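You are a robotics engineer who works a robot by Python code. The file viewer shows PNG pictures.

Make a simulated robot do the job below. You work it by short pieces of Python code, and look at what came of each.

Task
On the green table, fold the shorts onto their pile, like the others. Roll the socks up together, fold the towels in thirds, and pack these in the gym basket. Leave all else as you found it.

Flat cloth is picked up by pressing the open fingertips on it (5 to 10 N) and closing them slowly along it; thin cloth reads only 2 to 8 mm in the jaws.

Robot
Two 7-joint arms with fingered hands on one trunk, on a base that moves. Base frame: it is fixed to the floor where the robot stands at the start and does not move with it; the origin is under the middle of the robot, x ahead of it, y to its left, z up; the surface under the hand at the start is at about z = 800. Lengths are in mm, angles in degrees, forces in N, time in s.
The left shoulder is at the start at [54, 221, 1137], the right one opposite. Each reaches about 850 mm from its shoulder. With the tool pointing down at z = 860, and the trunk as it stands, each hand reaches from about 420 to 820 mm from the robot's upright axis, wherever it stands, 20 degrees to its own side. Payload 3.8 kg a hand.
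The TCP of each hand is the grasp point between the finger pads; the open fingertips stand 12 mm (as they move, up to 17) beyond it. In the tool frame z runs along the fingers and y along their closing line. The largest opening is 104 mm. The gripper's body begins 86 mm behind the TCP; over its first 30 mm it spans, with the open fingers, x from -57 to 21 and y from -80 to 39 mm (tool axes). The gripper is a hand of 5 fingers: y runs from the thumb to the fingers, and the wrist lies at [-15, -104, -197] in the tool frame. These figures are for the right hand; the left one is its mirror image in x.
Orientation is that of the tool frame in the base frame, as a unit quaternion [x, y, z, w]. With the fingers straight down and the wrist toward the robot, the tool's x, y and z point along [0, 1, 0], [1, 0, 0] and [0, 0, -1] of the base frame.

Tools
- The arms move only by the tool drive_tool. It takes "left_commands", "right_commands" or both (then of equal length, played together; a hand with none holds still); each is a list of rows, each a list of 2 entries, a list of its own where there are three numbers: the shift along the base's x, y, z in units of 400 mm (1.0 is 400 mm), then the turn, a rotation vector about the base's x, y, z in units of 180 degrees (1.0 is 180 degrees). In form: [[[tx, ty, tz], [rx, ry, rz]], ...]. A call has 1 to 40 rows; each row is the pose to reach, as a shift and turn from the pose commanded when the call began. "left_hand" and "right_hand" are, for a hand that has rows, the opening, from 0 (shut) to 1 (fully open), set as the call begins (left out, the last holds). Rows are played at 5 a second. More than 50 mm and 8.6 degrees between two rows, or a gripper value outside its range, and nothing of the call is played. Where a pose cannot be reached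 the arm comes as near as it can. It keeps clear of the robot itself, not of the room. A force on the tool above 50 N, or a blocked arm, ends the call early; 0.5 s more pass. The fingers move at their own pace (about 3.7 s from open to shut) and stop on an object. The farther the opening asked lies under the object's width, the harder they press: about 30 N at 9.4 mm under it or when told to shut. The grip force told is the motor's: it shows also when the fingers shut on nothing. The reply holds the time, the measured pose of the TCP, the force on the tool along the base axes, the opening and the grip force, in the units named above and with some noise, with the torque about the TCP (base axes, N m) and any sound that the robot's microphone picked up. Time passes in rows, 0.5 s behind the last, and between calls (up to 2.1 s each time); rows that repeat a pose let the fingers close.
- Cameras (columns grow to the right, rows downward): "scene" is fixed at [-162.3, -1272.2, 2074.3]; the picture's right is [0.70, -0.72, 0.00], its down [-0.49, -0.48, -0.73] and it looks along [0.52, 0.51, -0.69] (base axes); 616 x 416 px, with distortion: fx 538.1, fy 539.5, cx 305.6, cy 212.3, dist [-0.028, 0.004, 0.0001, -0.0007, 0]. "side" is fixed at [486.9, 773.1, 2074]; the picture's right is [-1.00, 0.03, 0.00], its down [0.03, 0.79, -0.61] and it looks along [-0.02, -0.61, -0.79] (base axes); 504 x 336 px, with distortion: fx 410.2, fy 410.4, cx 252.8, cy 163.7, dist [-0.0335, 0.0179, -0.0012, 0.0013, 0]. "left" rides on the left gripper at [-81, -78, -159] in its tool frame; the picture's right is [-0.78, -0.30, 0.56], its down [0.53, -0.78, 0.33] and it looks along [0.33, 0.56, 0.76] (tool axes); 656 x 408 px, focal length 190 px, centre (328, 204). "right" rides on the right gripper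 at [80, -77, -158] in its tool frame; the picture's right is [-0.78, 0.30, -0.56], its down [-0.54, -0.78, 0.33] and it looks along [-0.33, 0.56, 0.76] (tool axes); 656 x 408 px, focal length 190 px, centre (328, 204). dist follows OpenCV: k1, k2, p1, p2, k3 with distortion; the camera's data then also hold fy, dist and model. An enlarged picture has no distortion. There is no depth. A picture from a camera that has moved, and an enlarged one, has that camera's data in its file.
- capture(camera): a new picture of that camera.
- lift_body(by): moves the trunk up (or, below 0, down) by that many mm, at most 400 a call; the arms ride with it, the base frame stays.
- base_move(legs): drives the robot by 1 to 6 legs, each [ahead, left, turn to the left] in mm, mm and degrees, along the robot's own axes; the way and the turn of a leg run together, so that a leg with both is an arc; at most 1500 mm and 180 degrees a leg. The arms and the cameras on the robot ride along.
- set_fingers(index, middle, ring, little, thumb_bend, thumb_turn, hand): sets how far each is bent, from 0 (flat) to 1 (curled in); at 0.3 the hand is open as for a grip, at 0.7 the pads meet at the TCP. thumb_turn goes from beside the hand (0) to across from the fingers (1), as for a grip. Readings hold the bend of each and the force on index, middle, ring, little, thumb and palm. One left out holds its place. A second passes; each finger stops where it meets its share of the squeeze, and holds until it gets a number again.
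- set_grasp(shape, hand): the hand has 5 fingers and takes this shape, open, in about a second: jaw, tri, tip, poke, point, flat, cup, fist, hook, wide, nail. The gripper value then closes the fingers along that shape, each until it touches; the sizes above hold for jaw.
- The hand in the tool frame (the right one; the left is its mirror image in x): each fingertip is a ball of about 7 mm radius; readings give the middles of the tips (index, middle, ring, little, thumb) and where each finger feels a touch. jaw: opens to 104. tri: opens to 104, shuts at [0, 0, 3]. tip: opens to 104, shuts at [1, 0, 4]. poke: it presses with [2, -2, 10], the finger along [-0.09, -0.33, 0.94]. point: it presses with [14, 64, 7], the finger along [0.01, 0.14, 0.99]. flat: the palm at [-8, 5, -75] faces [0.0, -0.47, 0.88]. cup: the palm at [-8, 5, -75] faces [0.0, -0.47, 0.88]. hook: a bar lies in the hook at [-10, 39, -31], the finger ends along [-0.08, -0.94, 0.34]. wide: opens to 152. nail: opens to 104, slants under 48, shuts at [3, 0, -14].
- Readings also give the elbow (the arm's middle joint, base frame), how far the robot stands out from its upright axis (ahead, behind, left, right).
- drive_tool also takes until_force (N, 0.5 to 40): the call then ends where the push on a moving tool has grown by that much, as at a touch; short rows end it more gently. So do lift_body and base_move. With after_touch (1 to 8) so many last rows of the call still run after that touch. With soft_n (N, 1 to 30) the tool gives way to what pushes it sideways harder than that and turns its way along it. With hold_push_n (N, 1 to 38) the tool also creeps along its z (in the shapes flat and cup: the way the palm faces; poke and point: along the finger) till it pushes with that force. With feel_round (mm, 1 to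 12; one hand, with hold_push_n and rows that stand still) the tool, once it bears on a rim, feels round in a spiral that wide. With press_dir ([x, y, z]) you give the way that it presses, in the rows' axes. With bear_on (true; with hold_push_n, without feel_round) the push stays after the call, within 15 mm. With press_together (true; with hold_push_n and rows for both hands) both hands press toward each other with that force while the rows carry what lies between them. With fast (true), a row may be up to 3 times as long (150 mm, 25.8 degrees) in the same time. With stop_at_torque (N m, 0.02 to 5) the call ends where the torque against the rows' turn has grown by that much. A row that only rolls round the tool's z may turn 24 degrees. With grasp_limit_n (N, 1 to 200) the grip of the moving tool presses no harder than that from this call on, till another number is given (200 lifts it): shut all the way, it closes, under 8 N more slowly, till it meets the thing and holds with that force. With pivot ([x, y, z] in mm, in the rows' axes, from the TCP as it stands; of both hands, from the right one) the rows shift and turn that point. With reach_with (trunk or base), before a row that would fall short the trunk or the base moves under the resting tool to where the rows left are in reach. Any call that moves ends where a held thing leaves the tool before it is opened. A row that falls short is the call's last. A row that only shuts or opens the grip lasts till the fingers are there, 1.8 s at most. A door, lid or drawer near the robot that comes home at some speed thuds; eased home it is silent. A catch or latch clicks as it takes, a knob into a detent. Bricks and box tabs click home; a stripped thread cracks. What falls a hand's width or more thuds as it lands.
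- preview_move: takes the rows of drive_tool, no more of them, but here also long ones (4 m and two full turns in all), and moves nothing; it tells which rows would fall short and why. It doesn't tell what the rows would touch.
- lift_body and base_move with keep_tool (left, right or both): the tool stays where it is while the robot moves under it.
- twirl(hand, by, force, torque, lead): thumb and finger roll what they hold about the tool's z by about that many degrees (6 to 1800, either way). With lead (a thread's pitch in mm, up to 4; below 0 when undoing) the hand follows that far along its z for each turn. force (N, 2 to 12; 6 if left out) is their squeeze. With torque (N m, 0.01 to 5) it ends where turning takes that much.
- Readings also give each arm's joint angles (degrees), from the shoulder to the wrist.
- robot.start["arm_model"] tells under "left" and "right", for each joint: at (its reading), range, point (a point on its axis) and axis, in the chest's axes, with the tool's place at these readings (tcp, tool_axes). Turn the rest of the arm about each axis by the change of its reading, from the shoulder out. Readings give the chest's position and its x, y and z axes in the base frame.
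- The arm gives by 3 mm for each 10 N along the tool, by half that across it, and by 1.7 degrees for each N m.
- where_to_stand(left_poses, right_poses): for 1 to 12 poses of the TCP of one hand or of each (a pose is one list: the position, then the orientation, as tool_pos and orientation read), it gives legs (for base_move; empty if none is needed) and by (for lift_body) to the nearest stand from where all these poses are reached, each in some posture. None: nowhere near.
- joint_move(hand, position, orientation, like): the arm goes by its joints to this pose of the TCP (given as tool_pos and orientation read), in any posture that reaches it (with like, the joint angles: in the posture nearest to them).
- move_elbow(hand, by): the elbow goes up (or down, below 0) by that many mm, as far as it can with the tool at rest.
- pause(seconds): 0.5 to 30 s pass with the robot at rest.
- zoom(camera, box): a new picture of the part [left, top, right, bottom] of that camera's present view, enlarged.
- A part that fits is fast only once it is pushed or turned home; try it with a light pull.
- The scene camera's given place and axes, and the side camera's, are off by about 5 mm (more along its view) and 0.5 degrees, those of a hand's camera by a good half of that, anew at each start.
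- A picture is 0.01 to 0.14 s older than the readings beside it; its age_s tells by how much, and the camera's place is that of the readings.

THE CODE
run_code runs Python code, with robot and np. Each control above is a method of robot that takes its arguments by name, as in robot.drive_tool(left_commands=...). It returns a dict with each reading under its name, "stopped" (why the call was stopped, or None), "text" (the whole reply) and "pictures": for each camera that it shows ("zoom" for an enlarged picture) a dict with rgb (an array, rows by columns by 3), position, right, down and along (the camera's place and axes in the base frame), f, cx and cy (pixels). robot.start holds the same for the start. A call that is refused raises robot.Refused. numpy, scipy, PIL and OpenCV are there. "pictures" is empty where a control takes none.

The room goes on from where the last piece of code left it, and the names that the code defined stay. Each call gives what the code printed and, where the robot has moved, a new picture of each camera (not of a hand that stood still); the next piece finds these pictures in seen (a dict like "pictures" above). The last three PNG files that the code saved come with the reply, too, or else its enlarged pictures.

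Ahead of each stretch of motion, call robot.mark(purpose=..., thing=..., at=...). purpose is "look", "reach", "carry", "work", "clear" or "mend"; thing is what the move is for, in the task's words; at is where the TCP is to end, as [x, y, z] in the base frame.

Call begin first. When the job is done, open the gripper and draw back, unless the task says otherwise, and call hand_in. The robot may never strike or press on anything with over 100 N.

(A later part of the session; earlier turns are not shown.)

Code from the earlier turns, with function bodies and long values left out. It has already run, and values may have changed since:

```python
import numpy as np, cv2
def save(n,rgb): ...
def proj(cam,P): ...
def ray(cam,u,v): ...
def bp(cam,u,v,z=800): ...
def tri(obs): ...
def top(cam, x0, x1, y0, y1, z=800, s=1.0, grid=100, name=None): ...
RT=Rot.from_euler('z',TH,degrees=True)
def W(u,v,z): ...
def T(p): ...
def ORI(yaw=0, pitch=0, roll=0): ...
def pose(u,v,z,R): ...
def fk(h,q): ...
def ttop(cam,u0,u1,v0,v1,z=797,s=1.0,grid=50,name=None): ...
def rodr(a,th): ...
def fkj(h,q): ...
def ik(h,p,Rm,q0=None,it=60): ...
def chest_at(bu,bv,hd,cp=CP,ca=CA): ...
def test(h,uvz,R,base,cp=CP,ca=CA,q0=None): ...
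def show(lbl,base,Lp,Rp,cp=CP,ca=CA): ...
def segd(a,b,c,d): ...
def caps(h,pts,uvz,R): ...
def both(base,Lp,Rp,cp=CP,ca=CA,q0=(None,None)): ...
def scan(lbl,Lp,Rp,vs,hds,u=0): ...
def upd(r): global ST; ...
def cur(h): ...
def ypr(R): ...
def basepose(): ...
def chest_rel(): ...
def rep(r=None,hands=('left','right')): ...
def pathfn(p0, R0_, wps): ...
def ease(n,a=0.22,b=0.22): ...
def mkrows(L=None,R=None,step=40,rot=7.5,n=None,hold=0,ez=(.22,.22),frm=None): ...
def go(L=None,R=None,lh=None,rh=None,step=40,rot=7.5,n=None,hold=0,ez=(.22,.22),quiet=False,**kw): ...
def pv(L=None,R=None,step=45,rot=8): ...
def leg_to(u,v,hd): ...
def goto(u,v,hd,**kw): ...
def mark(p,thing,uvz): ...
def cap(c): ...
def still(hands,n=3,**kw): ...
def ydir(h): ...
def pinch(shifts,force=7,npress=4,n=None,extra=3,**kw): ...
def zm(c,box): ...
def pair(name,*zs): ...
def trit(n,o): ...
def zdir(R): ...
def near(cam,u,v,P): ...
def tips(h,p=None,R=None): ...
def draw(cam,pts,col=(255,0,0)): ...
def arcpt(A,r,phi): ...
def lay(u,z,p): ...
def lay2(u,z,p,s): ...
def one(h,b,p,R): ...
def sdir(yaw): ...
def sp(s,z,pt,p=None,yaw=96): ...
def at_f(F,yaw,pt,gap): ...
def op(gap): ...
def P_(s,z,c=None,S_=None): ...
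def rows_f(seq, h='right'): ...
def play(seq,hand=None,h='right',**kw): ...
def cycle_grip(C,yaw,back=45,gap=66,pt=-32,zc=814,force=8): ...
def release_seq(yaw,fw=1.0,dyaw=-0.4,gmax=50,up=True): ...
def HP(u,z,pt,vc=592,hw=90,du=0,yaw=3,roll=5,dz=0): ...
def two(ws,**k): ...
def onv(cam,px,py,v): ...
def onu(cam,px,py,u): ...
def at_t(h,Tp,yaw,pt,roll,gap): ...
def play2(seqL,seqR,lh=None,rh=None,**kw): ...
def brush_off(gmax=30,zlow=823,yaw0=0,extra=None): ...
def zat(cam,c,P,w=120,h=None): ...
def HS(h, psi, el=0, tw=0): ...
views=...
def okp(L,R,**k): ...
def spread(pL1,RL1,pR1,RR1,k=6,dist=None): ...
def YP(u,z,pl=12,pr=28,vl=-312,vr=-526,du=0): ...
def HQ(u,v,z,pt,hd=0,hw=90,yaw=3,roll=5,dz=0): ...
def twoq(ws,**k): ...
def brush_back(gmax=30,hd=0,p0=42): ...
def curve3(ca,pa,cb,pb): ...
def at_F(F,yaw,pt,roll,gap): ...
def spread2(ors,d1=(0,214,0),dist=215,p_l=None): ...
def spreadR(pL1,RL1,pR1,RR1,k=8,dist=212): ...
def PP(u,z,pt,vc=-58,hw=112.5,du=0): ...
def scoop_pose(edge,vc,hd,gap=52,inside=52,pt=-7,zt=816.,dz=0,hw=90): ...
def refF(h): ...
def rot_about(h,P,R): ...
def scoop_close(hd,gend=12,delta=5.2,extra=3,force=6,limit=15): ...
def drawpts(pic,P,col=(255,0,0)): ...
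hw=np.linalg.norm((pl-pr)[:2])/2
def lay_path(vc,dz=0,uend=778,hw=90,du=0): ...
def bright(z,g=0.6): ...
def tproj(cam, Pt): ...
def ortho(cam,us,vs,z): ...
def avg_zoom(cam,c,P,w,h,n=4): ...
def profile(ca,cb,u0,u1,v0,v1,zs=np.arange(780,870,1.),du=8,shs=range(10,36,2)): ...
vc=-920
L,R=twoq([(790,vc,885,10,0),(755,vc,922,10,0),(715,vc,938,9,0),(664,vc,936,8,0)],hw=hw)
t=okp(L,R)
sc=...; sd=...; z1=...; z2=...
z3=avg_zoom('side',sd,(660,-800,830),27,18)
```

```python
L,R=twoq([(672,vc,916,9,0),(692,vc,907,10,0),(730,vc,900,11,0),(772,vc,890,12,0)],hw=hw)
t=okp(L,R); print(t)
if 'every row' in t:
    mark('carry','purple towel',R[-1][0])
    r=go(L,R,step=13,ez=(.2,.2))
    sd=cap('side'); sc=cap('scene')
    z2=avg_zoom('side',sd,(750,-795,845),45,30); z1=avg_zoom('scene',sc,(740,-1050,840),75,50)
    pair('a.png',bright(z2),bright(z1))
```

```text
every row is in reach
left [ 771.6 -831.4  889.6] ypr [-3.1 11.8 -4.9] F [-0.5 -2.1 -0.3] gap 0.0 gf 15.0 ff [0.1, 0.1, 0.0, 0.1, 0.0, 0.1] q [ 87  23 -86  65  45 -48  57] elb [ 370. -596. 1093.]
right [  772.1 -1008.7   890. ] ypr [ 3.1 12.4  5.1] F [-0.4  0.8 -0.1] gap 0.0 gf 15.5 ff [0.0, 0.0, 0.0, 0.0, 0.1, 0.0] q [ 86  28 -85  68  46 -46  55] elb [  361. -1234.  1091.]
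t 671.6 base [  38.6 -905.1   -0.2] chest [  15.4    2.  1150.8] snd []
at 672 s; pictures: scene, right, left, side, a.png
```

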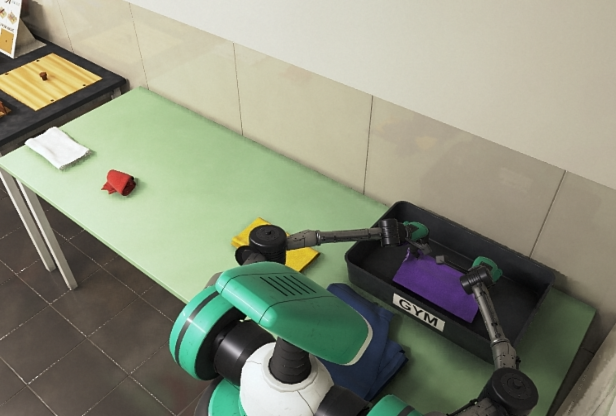

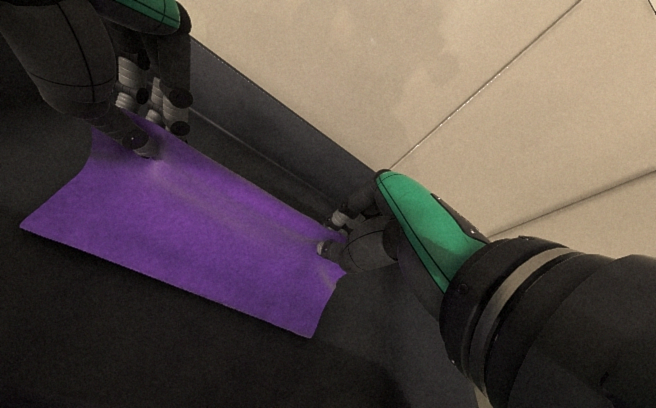

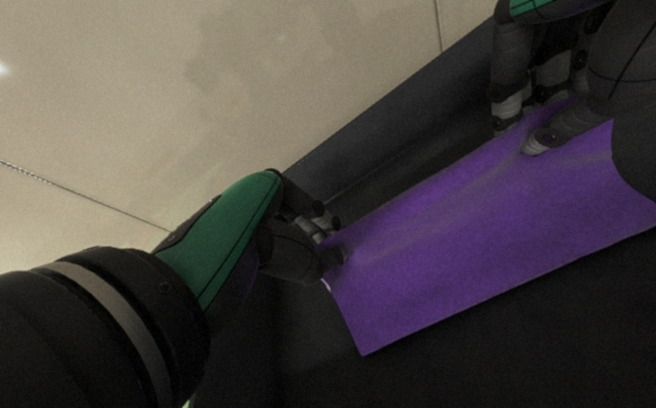

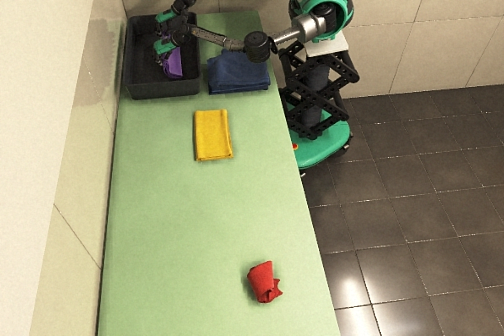

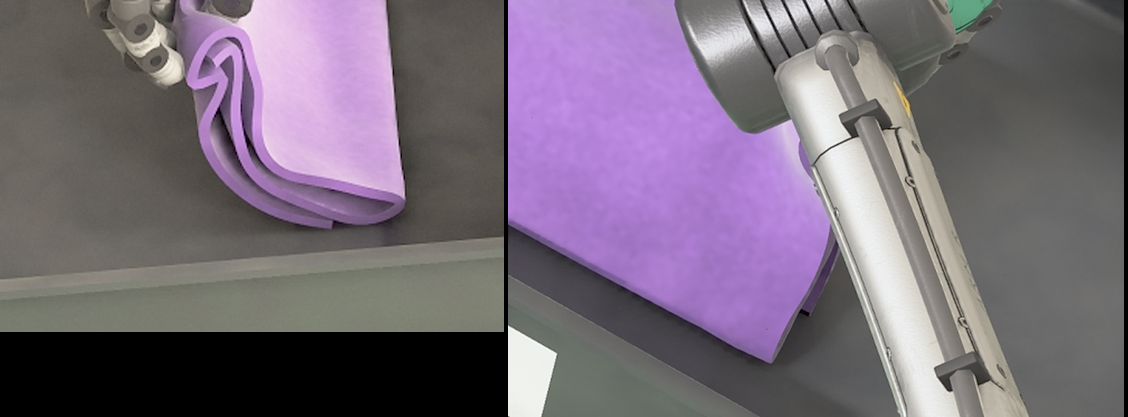

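```python
rep()
L,R=twoq([(790,vc,872,11,0),(803,vc,850,11,0),(810,vc,829,11,0)],hw=hw)
print([ (both(basepose(),l,r_),int(test('left',*l,basepose())[0][3])) for l,r_ in zip(L,R)])
t=okp(L,R); print(t)
if 'every row' in t:
    mark('carry','purple towel',R[-1][0])
    r=go(L,R,step=12,ez=(.2,.3))
    sd=cap('side'); sc=cap('scene')
    z2=avg_zoom('side',sd,(765,-795,825),45,30); z1=avg_zoom('scene',sc,(750,-1050,825),75,50)
    pair('a.png',bright(z2),bright(z1))
```

```text
left [ 771.6 -831.4  889.6] ypr [-3.1 11.8 -4.9] F [-0.5 -2.1 -0.3] gap 0.0 gf 15.0 ff [0.1, 0.1, 0.0, 0.1, 0.0, 0.1] q [ 87  23 -86  65  45 -48  57] elb [ 370. -596. 1093.]
right [  772.1 -1008.7   890. ] ypr [ 3.1 12.4  5.1] F [-0.4  0.8 -0.1] gap 0.0 gf 15.5 ff [0.0, 0.0, 0.0, 0.0, 0.1, 0.0] q [ 86  28 -85  68  46 -46  55] elb [  361. -1234.  1091.]
t 671.6 base [  38.6 -905.1   -0.2] chest [  15.4    2.  1150.8] snd []
[((35, 41, 4), 55), ((32, 37, 4), 46), ((29, 34, 4), 39)]
every row is in reach
left [ 809.9 -831.4  830.1] ypr [-3.1 11.3 -5.3] F [ 0.1 -1.6  0.9] gap 0.0 gf 15.1 ff [0.0, 0.0, 0.0, 0.1, 0.0, 0.1] q [ 82  10 -85  38  51 -36  44] elb [ 376. -663. 1068.]
right [  809.8 -1008.6   830. ] ypr [ 2.8 11.   5. ] F [0.2 1.2 1.9] gap 0.0 gf 15.1 ff [0.1, 0.0, 0.0, 0.0, 0.1, 0.1] q [ 82  14 -84  42  52 -36  42] elb [  373. -1168.  1067.]
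t 673.6 base [  38.6 -905.1   -0.2] chest [  15.     1.9 1150.9] snd []
at 674 s; pictures: scene, right, left, side, a.png
```

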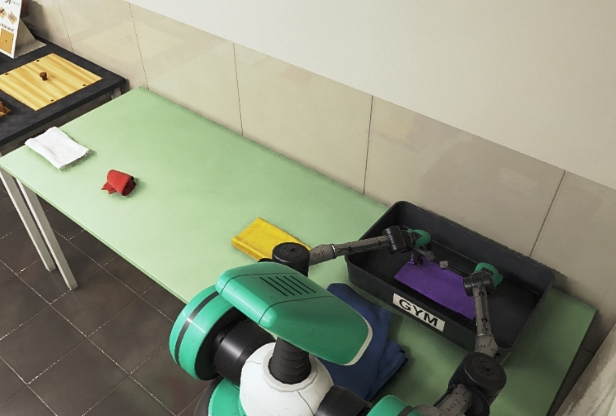

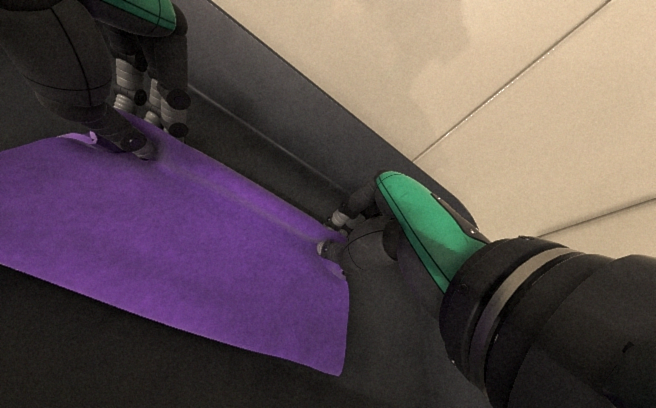

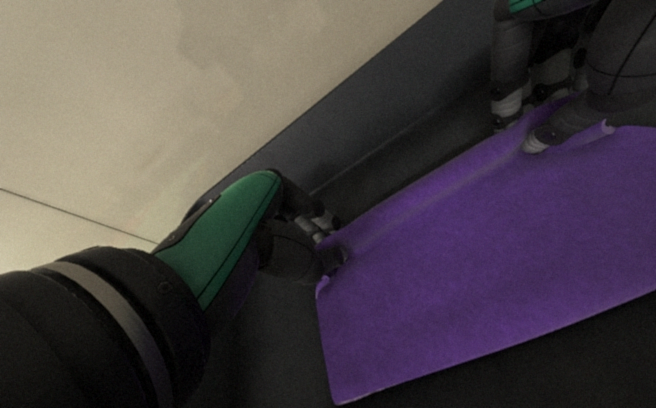

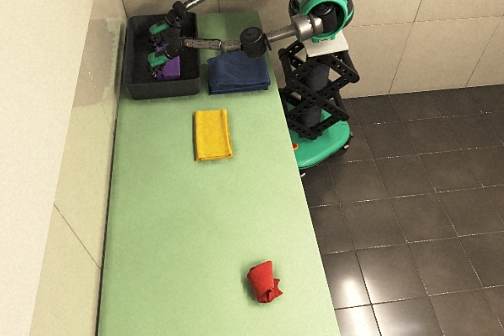

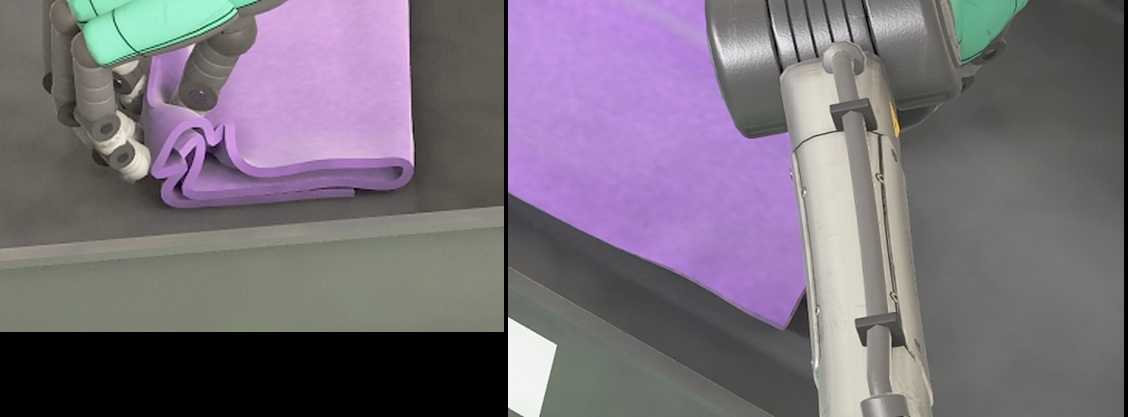

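```python
def release_far(gmax=46,p1=20,up=70,fw=8):
    sq={}
    for h,sg in (('left',-1),('right',1)):
        p,R=cur(h); Rt=RT.inv()*R; T0=p+Rt.apply([0,-11,3]); pt0=np.degrees(np.arcsin(Rt.apply([0,0,1])[0])); s=[]
        steps=[(0,1,0),(1,2,.15),(2,3,.3),(3,4,.45),(5,6,.6),(6,8,.75),(8,11,.9),(8,16,1),(7,26,1),(3,42,.9),(-4,60,.8),(-10,up,.7)]
        for i,(du,dz,k) in enumerate(steps):
            g=min(gmax,8+5.6*max(0,i-0.3)); s.append(at_t(h,T0+[du*fw/8,0,dz],3*sg,pt0+k*(p1-pt0),5*sg,g))
        sq[h]=s
    return sq
sq=release_far()
print([int(test('left',*l,basepose())[0][3]) for l in sq['left']])
t=robot.preview_move(left_commands=rows_f(sq['left'],'left'),right_commands=rows_f(sq['right'],'right'))['text']; print(t[:100])
if 'every row' in t:
    mark('clear','purple towel',sq['right'][-1][0])
    r=play2(sq['left'],sq['right'],lh=op(46),rh=op(46))
    sd=cap('side'); sc=cap('scene'); cl=cap('left'); cr=cap('right')
    z2=avg_zoom('side',sd,(775,-795,825),45,30); z1=avg_zoom('scene',sc,(770,-1050,825),75,50)
    pair('a.png',bright(z2),bright(z1))
    a=ttop(cl,650,900,-1090,-760,z=820,s=1.8); b=ttop(cr,650,900,-1090,-760,z=820,s=1.8)
    pair('c.png',bright(a),bright(b))
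```

```text
[39, 40, 40, 40, 39, 39, 39, 39, 41, 45, 49, 52]
every row is in reach
left fingertips at the last pose, as now bent (base frame): [[896.0, -763.0, 9
left [ 817.7 -831.2  905.9] ypr [-2.9 17.2 -4.6] F [-0.2 -1.4  0. ] gap 45.6 gf 0.1 ff [0.0, 0.0, 0.1, 0.0, 0.0, 0.0] q [ 88  16 -86  51  44 -40  54] elb [ 378. -630. 1097.]
right [  817.5 -1008.    905.3] ypr [ 2.8 17.1  5.1] F [ 0.1 -0.2 -0.2] gap 45.2 gf 0.1 ff [0.1, 0.0, 0.1, 0.0, 0.0, 0.1] q [ 87  20 -85  54  46 -39  51] elb [  372. -1199.  1095.]
t 676.5 base [  38.6 -905.1   -0.2] chest [  15.2    2.  1151.2] snd []
at 676 s; pictures: scene, right, left, side, a.png, c.png
```

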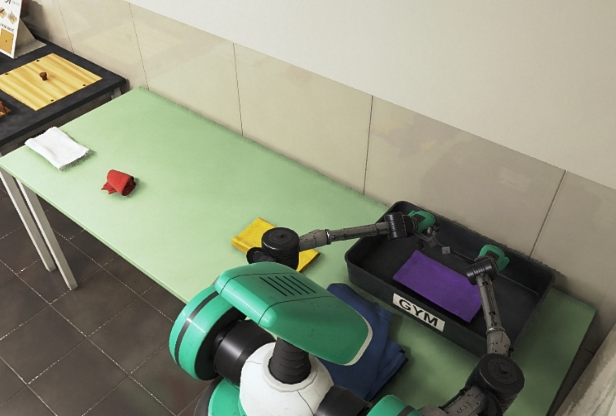

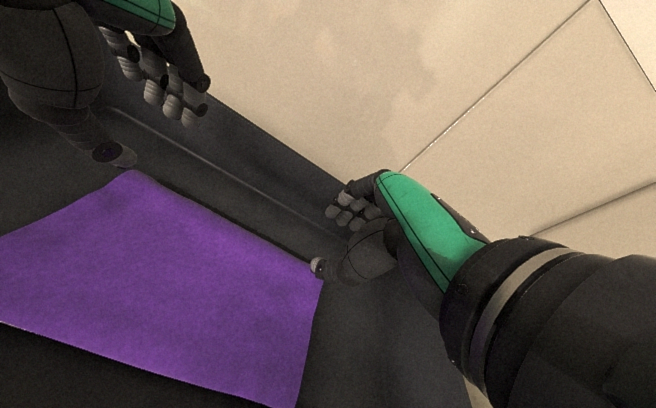

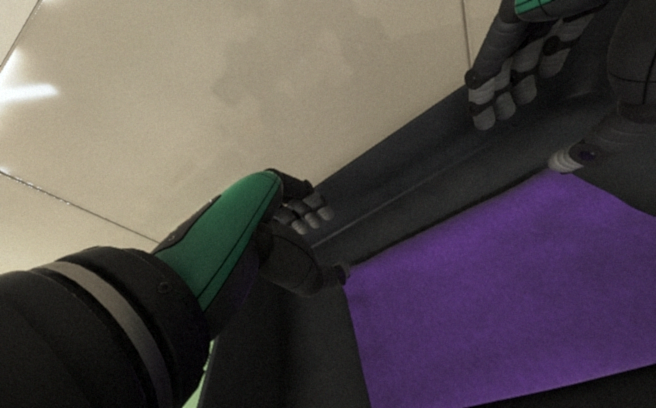

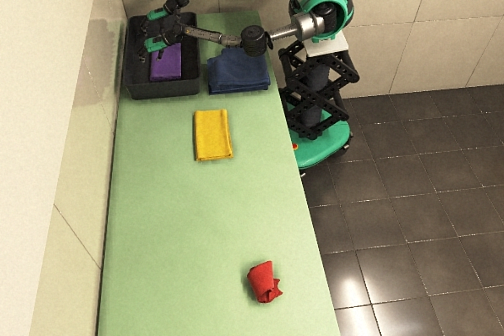

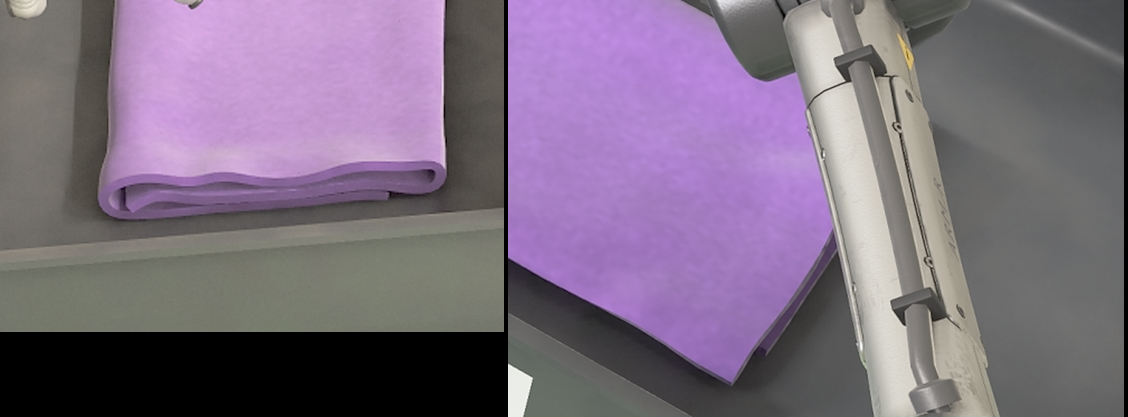

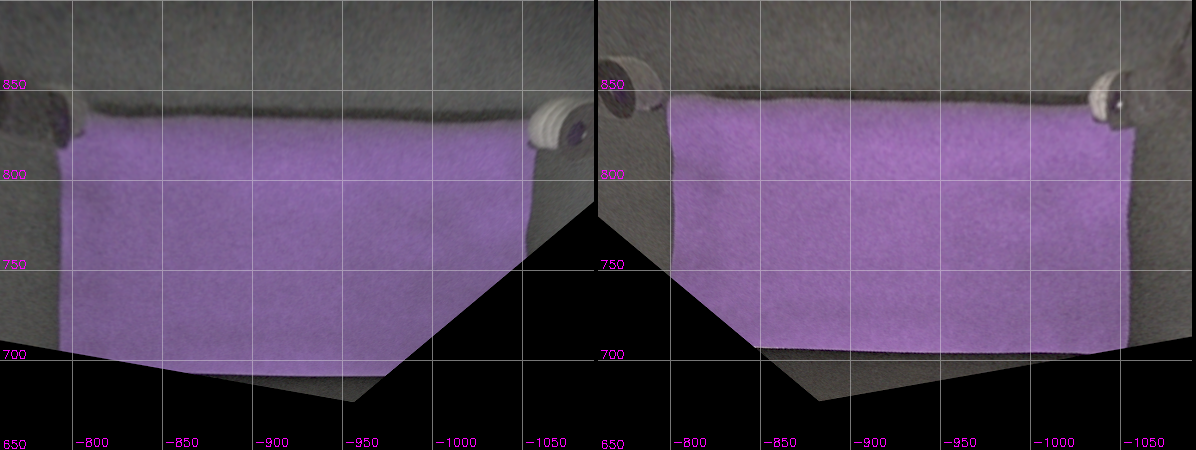

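```python
a=ttop(sd,460,700,-600,-260,z=812,s=1.8); 
z=zat('side',sd,(580,-430,812),100,67); b=ttop(z,460,700,-600,-260,z=812,s=1.8)
z2=avg_zoom('side',sd,(580,-298,808),48,32)
save('a.png',b); save('b.png',z2['rgb'])
```

```text
at 676 s; pictures: a.png, b.png
```

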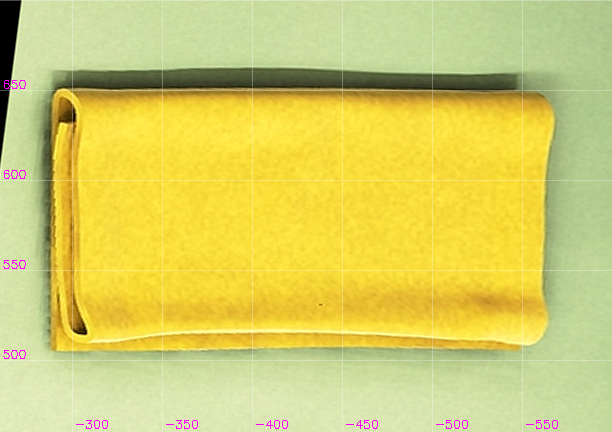

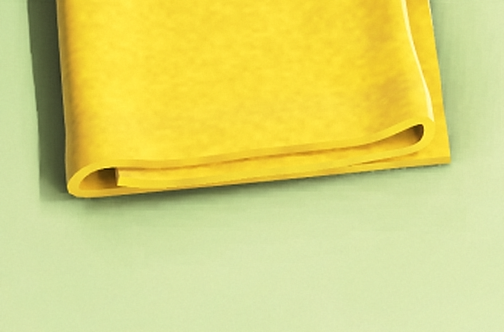

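```python
L,R=twoq([(775,vc,945,12,0),(715,vc,958,5,0),(660,vc+8,945,-2,0)],hw=89)
t=okp(L,R); print(t)
if 'every row' in t:
    mark('reach','yellow towel',(632,-516,847))
    r=go(L,R,lh=op(56),rh=op(56),step=36,quiet=True)
    r=goto(25,-420,0)
    Lp,Rp=scoop_pose(653,-427,0,gap=56,inside=53,pt=-4,zt=814,dz=36)
    t=okp([Lp],[Rp]); print(t)
    if 'every row' in t:
        r=go([Lp],[Rp],step=28)
        print(tips('left').round(1),tips('right').round(1))
        cl=cap('left'); cr=cap('right'); sd=cap('side')
        a=ttop(cl,490,720,-595,-260,z=812,s=1.9); b=ttop(cr,490,720,-595,-260,z=812,s=1.9)
        pair('a.png',a,b)
        V=views((630,-427,812)); pair('b.png',V['scene'],V['side'])
```

```text
every row is in reach
left [ 643.3 -334.9  945.4] ypr [-2.6 -1.7 -5.3] F [-0.1 -0.6 -0.3] gap 54.0 gf 0.0 ff [0.1, 0.0, 0.1, 0.0, 0.0, 0.0] q [ 93  36 -83  90  60 -68  57] elb [ 329.  -52. 1126.]
right [ 644.7 -513.8  945.6] ypr [ 3.8 -2.1  4.8] F [ 0.1 -0.4 -0.1] gap 54.0 gf 0.0 ff [0.0, 0.1, 0.0, 0.1, 0.0, 0.0] q [ 93  38 -83  90  61 -68  54] elb [ 328. -795. 1126.]
t 681.8 base [  27.8 -419.7    0.4] chest [   9.4   -0.6 1151.8] snd []
every row is in reach
left [ 635.6 -339.9  850.3] ypr [-3.  -4.  -5.1] F [-0.  -0.2 -0.4] gap 54.0 gf 0.1 ff [0.0, 0.0, 0.1, 0.1, 0.1, 0.0] q [ 85  34 -88  87  55 -61  59] elb [ 327.  -60. 1090.]
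right [ 635.5 -515.8  850.6] ypr [ 3.2 -3.8  5.1] F [ 0.1 -0.4 -0.2] gap 54.0 gf 0.0 ff [0.1, 0.0, 0.1, 0.0, 0.0, 0.1] q [ 85  37 -87  89  54 -60  58] elb [ 323. -794. 1089.]
t 683.3 base [  27.9 -420.     0.4] chest [   9.5   -1.3 1151.4] snd []
[[ 670.1 -348.   844.7]
 [ 670.6 -331.9  843.5]
 [ 672.5 -314.1  845.2]
 [ 676.8 -298.5  855.6]
 [ 600.  -338.6  849.6]] [[ 669.9 -507.5  844.4]
 [ 670.5 -523.4  844.2]
 [ 672.5 -541.3  845.7]
 [ 675.4 -556.9  856.8]
 [ 600.8 -517.6  849.9]]
at 683 s; pictures: scene, right, left, side, a.png, b.png
```

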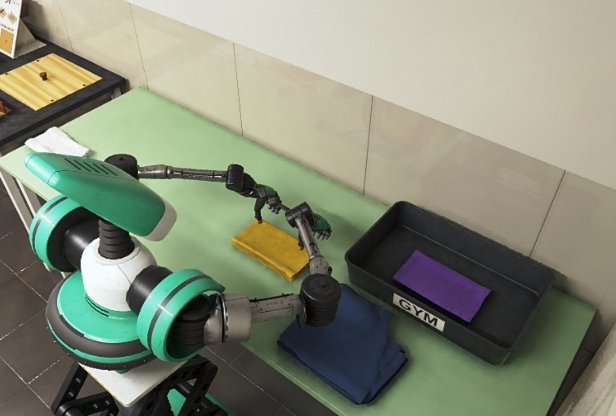

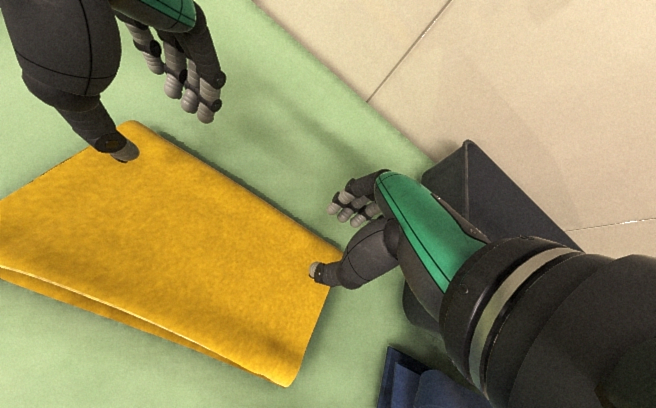

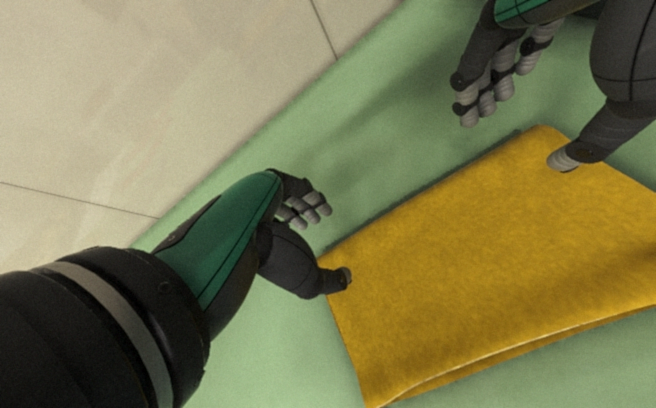

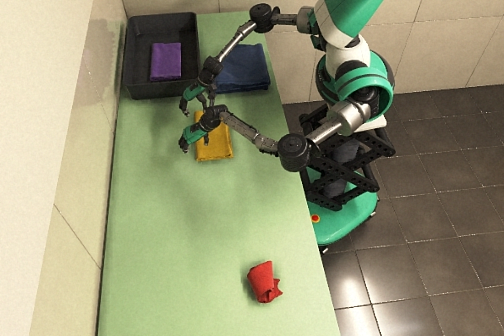

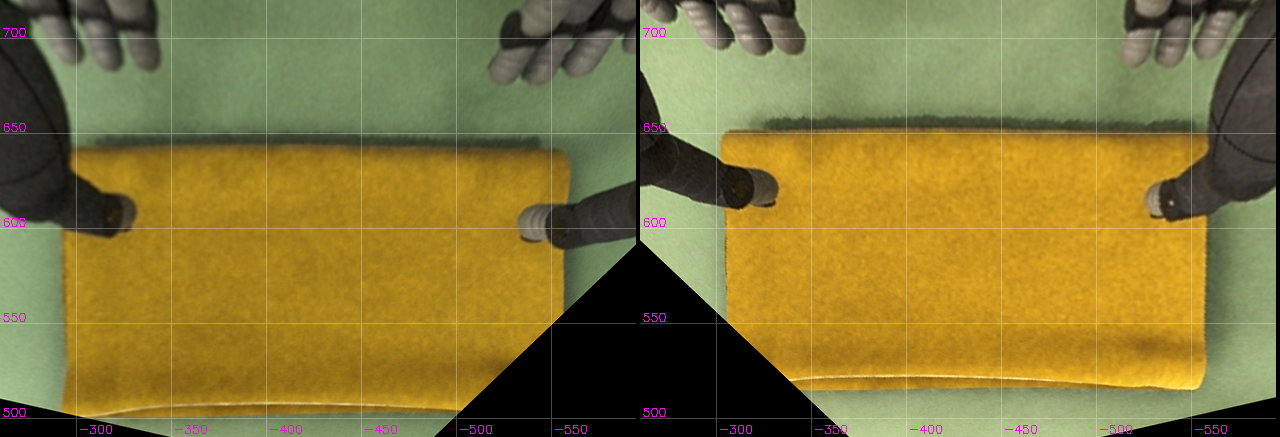

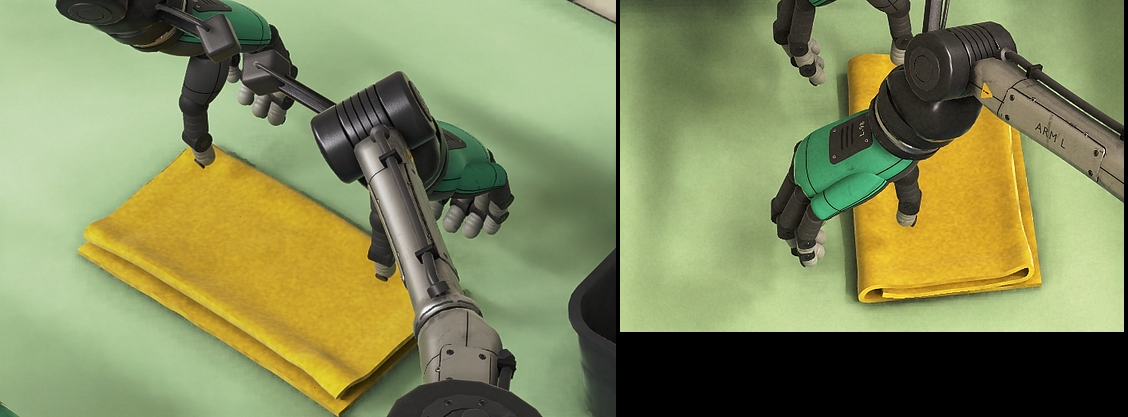

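```python
hd=-0.3
Lp,Rp=scoop_pose(648,-427,hd,gap=54,inside=53,pt=-4,zt=814.5,dz=0)
Lm,Rm=scoop_pose(648,-427,hd,gap=54,inside=53,pt=-4,zt=814.5,dz=14)
mark('reach','yellow towel',Rp[0])
r=go([Lm,Lp],[Rm,Rp],step=10,n=6,ez=(0.1,0.45))
mark('work','yellow towel',Rp[0]+[-20,0,0])
r=still(['left','right'],3,hold_push_n=6); rep(r)
print(tips('left').round(1),tips('right').round(1))
okk=all(tips(h)[4][2]<818 and tips(h)[1][2]<811 for h in ('left','right'))
if okk:
    r=scoop_close(hd,gend=9,extra=2)
    print(tips('left').round(1),tips('right').round(1))
sd=cap('side'); sc=cap('scene')
z2=avg_zoom('side',sd,(590,-298,815),48,32); z1=avg_zoom('scene',sc,(590,-557,815),60,40)
pair('a.png',z2['rgb'].astype(np.uint8),z1['rgb'].astype(np.uint8))
```

```text
left [ 629.  -338.7  815.4] ypr [-3.  -4.1 -5.2] F [-0.5 -0.7  1.7] gap 54.4 gf 0.0 ff [0.1, 0.1, 0.0, 0.0, 0.0, 0.0] q [ 82  34 -89  86  51 -58  61] elb [ 323.  -59. 1074.]
right [ 628.4 -515.7  815.6] ypr [ 2.7 -4.2  4.7] F [-0.1 -0.6  1.7] gap 54.8 gf 0.0 ff [0.1, 0.0, 0.0, 0.1, 0.0, 0.0] q [ 81  37 -88  88  51 -58  60] elb [ 321. -791. 1074.]
t 685.3 base [  27.9 -420.     0.4] chest [   9.2   -1.4 1151.4] snd []
left [ 628.5 -339.   813.8] ypr [-3.  -4.1 -5.2] F [ 0.2 -0.1  5.1] gap 55.2 gf 0.1 ff [0.1, 0.1, 0.0, 0.1, 0.1, 0.0] q [ 82  34 -89  86  51 -58  61] elb [ 323.  -61. 1073.]
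right [ 628.1 -515.6  814.8] ypr [ 2.7 -4.2  4.7] F [ 0.9 -0.9  4.3] gap 55.2 gf 0.1 ff [0.1, 0.0, 0.0, 0.0, 0.1, 0.0] q [ 81  37 -88  88  51 -58  60] elb [ 321. -791. 1074.]
t 686.2 base [  27.9 -420.     0.4] chest [   8.6   -1.2 1151.7] snd []
[[ 663.  -347.   808.1]
 [ 663.4 -331.   806.9]
 [ 665.3 -313.1  808.6]
 [ 669.7 -297.5  819. ]
 [ 592.9 -337.6  813.2]] [[ 662.5 -507.6  808.3]
 [ 663.  -523.5  808.2]
 [ 664.8 -541.5  809.8]
 [ 667.7 -557.   821. ]
 [ 593.4 -517.   813.7]]
left [ 606.4 -337.6  811.9] ypr [ -3.8 -16.5  -4.7] F [-0.8 -1.   4.1] gap 3.2 gf 14.7 ff [0.1, 0.0, 0.0, 0.1, 0.1, 0.0] q [ 82  31 -87  80  65 -66  50] elb [ 331.  -75. 1076.]
right [ 605.4 -516.1  813.5] ypr [  2.4 -16.3   5.4] F [-0.4  1.3  3.5] gap 0.0 gf 15.3 ff [0.0, 0.0, 0.0, 0.0, 0.0, 0.0] q [ 82  34 -86  83  65 -65  51] elb [ 328. -780. 1076.]
t 688.7 base [  27.8 -420.     0.4] chest [   8.9   -1.1 1151.6] snd []
[[ 607.9 -344.6  807.7]
 [ 609.1 -327.3  804.7]
 [ 609.1 -309.5  809. ]
 [ 613.6 -294.6  819.5]
 [ 584.7 -336.6  814.4]] [[ 606.8 -509.1  808.6]
 [ 608.2 -526.6  807.5]
 [ 607.5 -544.   810.2]
 [ 612.8 -559.8  820. ]
 [ 584.7 -517.6  815.7]]
at 689 s; pictures: scene, right, left, side, a.png
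```

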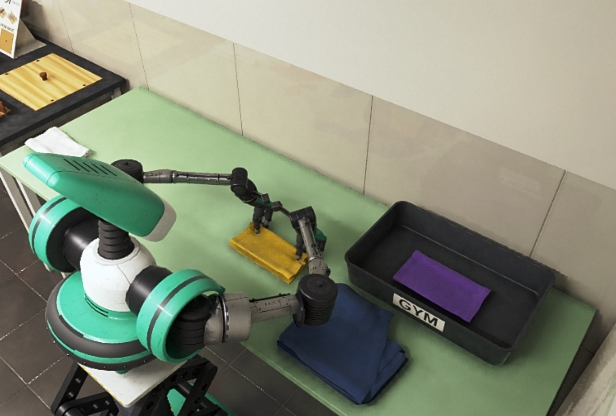

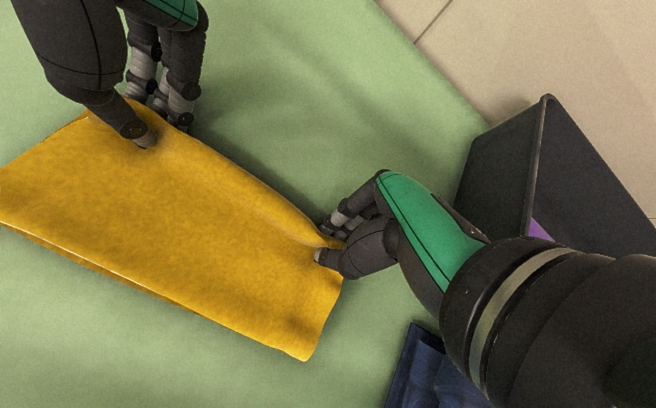

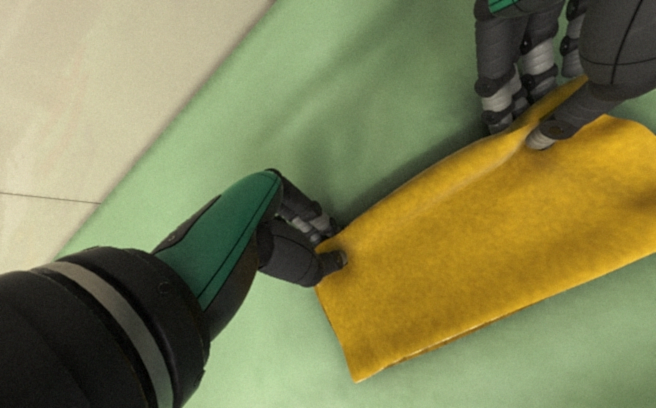

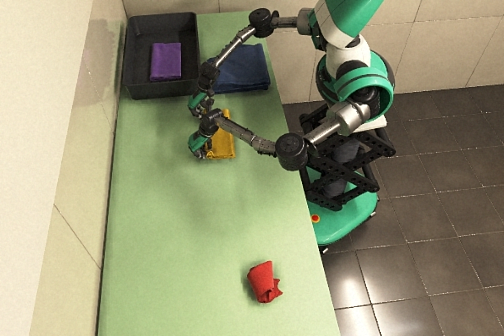

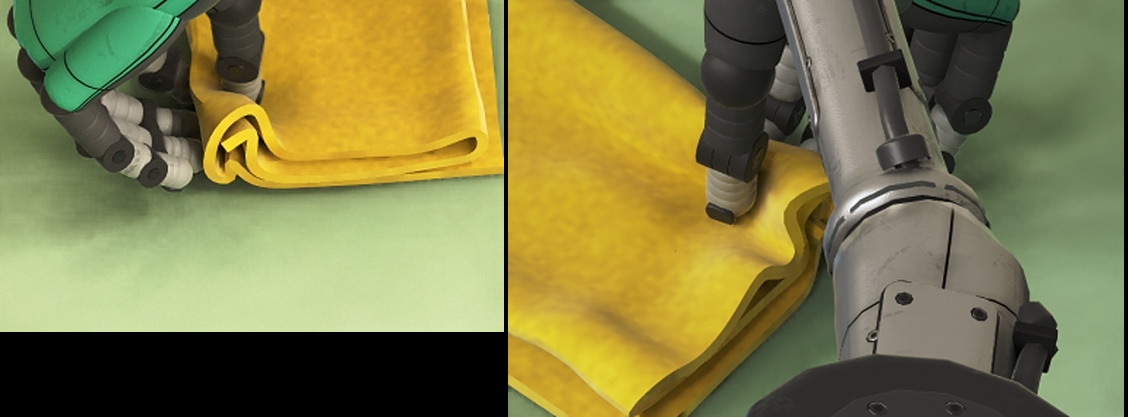

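```python
pl,Rl=cur('left'); pr,Rr=cur('right'); c=(pl+pr)/2; hw=np.linalg.norm((pl-pr)[:2])/2; print(c,hw)
L,R=twoq([(c[0]-6,c[1],845,-15,-0.3),(c[0]-20,c[1],905,-11,0),(c[0]-8,c[1],980,-4,0),(c[0]+25,c[1],1056,3,0)],hw=hw)
t=okp(L,R); print(t)
if 'every row' in t:
    mark('carry','yellow towel',R[-1][0])
    r=go(L,R,step=21,ez=(.3,.3))
    print(tips('left').round(1),tips('right').round(1))
    sd=cap('side'); sc=cap('scene')
    z2=avg_zoom('side',sd,(625,-298,985),90,60); z1=avg_zoom('scene',sc,(625,-557,985),100,67)
    pair('a.png',z2['rgb'].astype(np.uint8),z1['rgb'].astype(np.uint8))
```

```text
[ 605.9 -426.8  812.7] 89.25032212827023
every row is in reach
left [ 630.8 -338.2 1054.4] ypr [-2.6  2.6 -5.3] F [-0.1 -3.9 -0.2] gap 0.0 gf 15.1 ff [0.0, 0.0, 0.0, 0.1, 0.1, 0.0] q [100  37 -77  94  63 -78  57] elb [ 325.  -47. 1162.]
right [ 630.7 -516.4 1054.5] ypr [2.9 2.5 5. ] F [ 0.1  3.  -0.8] gap 0.4 gf 15.5 ff [0.0, 0.1, 0.0, 0.1, 0.0, 0.1] q [100  40 -76  96  64 -78  55] elb [ 323. -804. 1160.]
t 692.6 base [  27.9 -420.     0.4] chest [   9.6   -1.3 1151.9] snd []
[[ 634.7 -340.9 1050.8]
 [ 634.7 -325.8 1047.6]
 [ 633.  -310.1 1051.6]
 [ 633.2 -294.7 1062.4]
 [ 614.9 -338.6 1049.9]] [[ 637.  -510.1 1050.3]
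 [ 636.3 -525.4 1048.2]
 [ 633.1 -544.4 1051.7]
 [ 634.7 -560.4 1062.5]
 [ 613.7 -516.8 1050.6]]
at 693 s; pictures: scene, right, left, side, a.png
```

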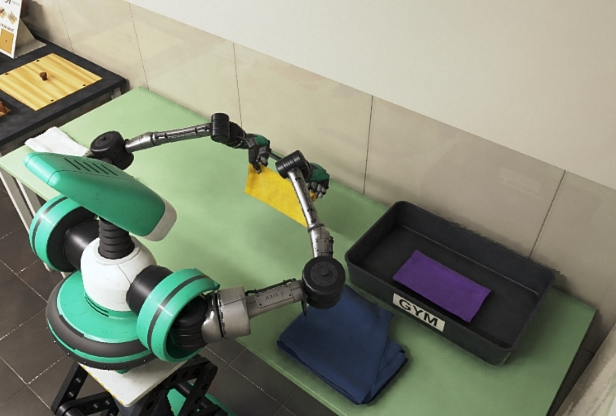

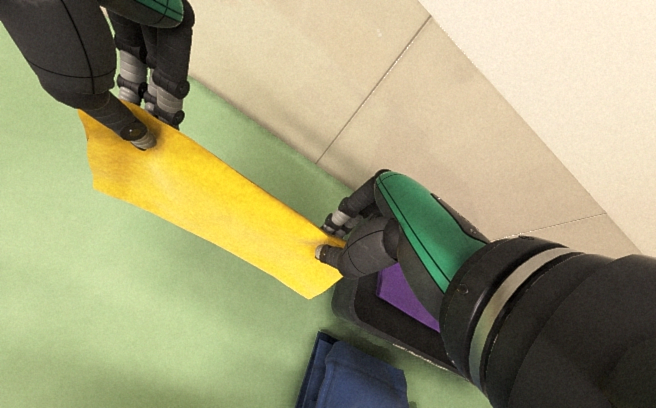

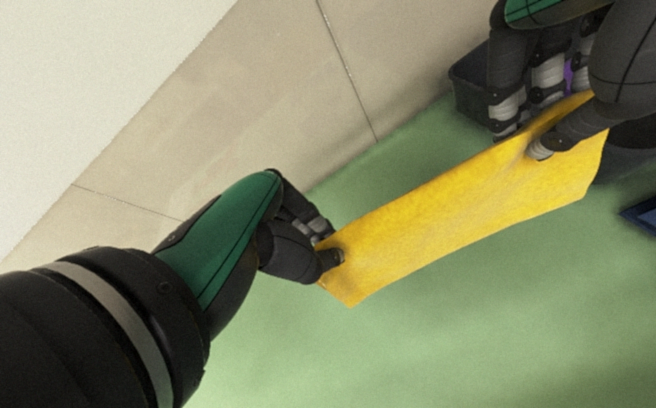

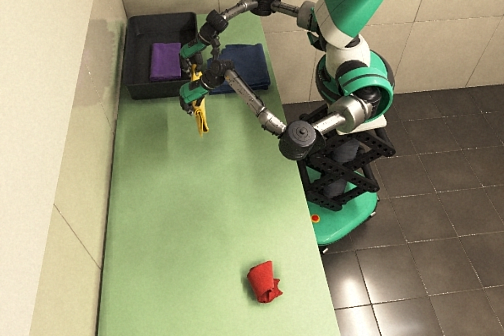

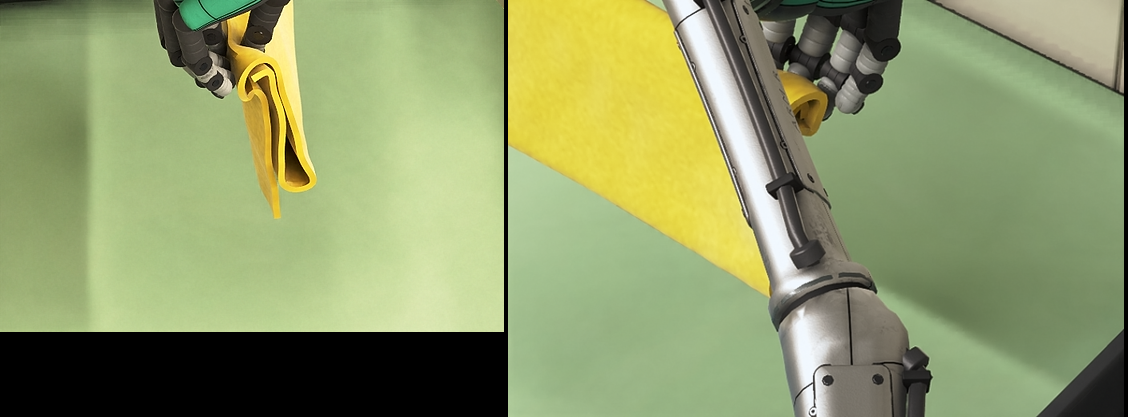

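```python
for nm,px in (('loop tip',(299,191)),('free tip',(277,219)),('top',(262,52))):
    print(nm,onv(z2,px[0],px[1],-302))
mark('carry','yellow towel',(645,-1008,1054))
r=goto(41,-925,0)
pl,Rl=cur('left'); pr,Rr=cur('right'); c=(pl+pr)/2; print(c)
sd=cap('side'); sc=cap('scene')
z2=avg_zoom('side',sd,(660,c[1]+128,940),90,60); z1=avg_zoom('scene',sc,(c[0],c[1]-128,985),100,67)
pair('a.png',z2['rgb'].astype(np.uint8),z1['rgb'].astype(np.uint8))
```

```text
loop tip [ 600.4 -302.   957.6]
free tip [ 617.5 -302.   932.1]
top [ 611.5 -302.  1086.8]
left [ 645.  -838.  1054.7] ypr [-2.8  2.7 -5.2] F [-0.2 -3.3 -0.4] gap 0.0 gf 14.9 ff [0.1, 0.1, 0.0, 0.0, 0.0, 0.0] q [100  37 -77  95  63 -78  57] elb [ 340. -546. 1162.]
right [  644.6 -1016.1  1054.1] ypr [2.8 2.8 4.8] F [ 0.1  2.4 -0.5] gap 0.4 gf 14.7 ff [0.0, 0.1, 0.0, 0.0, 0.1, 0.1] q [100  40 -76  96  63 -78  56] elb [  336. -1304.  1160.]
t 696.8 base [  39.1 -922.3    0.3] chest [  12.7    2.3 1151.8] snd []
[ 644.8 -927.  1054.4]
at 697 s; pictures: scene, right, left, side, a.png
```

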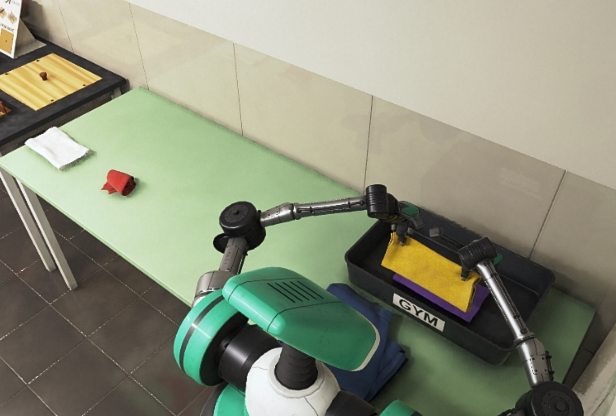

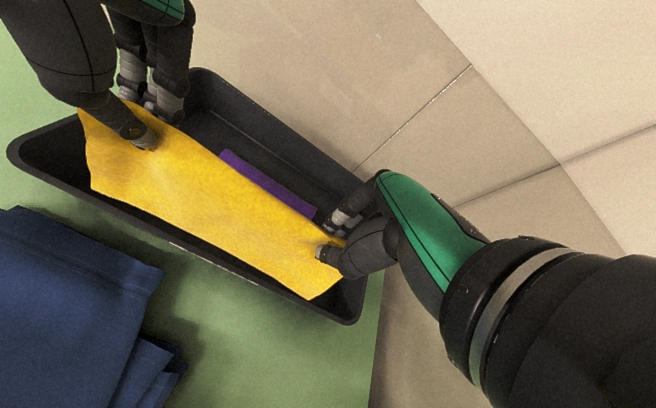

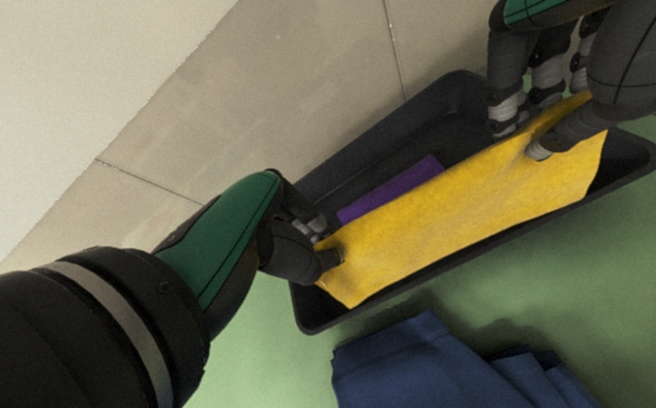

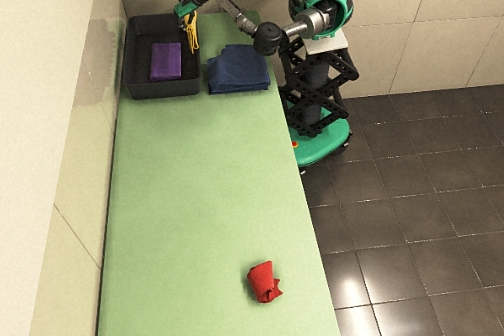

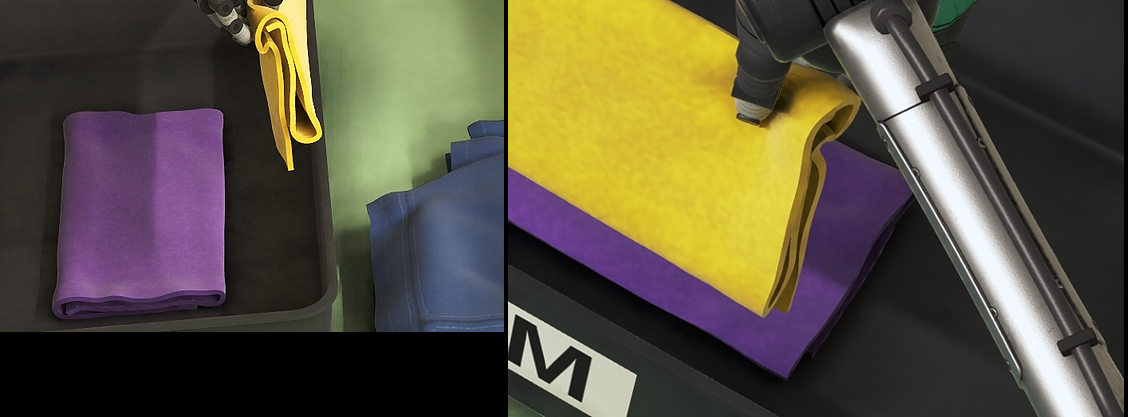

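```python
vc=-926; hw=88.2
L,R=twoq([(664,vc,1010,6,0),(672,vc,965,9,0),(688,vc,945,10,0),(725,vc,937,11,0),(765,vc,922,11,0),(795,vc,896,12,0),(812,vc,868,12,0),(819,vc,844,13,0)],hw=hw)
print([ (both(basepose(),l,r_),int(test('left',*l,basepose())[0][3])) for l,r_ in zip(L,R)])
t=okp(L,R); print(t)
if 'every row' in t:
    mark('carry','yellow towel',R[-1][0])
    r=go(L,R,step=14,ez=(.12,.2))
    sd=cap('side'); sc=cap('scene')
    z2=avg_zoom('side',sd,(765,-797,835),51,34); z1=avg_zoom('scene',sc,(750,-1050,835),75,50)
    pair('a.png',bright(z2,.8),bright(z1,.8))
```

```text
[((36, 39, 3), 94), ((38, 42, 3), 96), ((41, 45, 3), 92), ((45, 49, 3), 82), ((41, 46, 3), 68), ((36, 41, 3), 56), ((32, 36, 3), 44), ((29, 34, 3), 38)]
every row is in reach
left [ 818.3 -838.2  844.4] ypr [-3.  13.  -5.3] F [ 0.3 -1.4  0.9] gap 0.0 gf 14.9 ff [0.0, 0.1, 0.1, 0.0, 0.1, 0.0] q [ 83   9 -83  36  50 -35  42] elb [ 374. -679. 1071.]
right [  818.2 -1014.2   844.4] ypr [ 3.4 13.   5.1] F [0.2 0.7 1.1] gap 0.0 gf 15.0 ff [0.0, 0.0, 0.0, 0.0, 0.0, 0.1] q [ 82  13 -82  40  50 -35  42] elb [  374. -1175.  1070.]
t 702.5 base [  39.1 -922.2    0.3] chest [  12.5    1.9 1151.2] snd []
at 703 s; pictures: scene, right, left, side, a.png
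```

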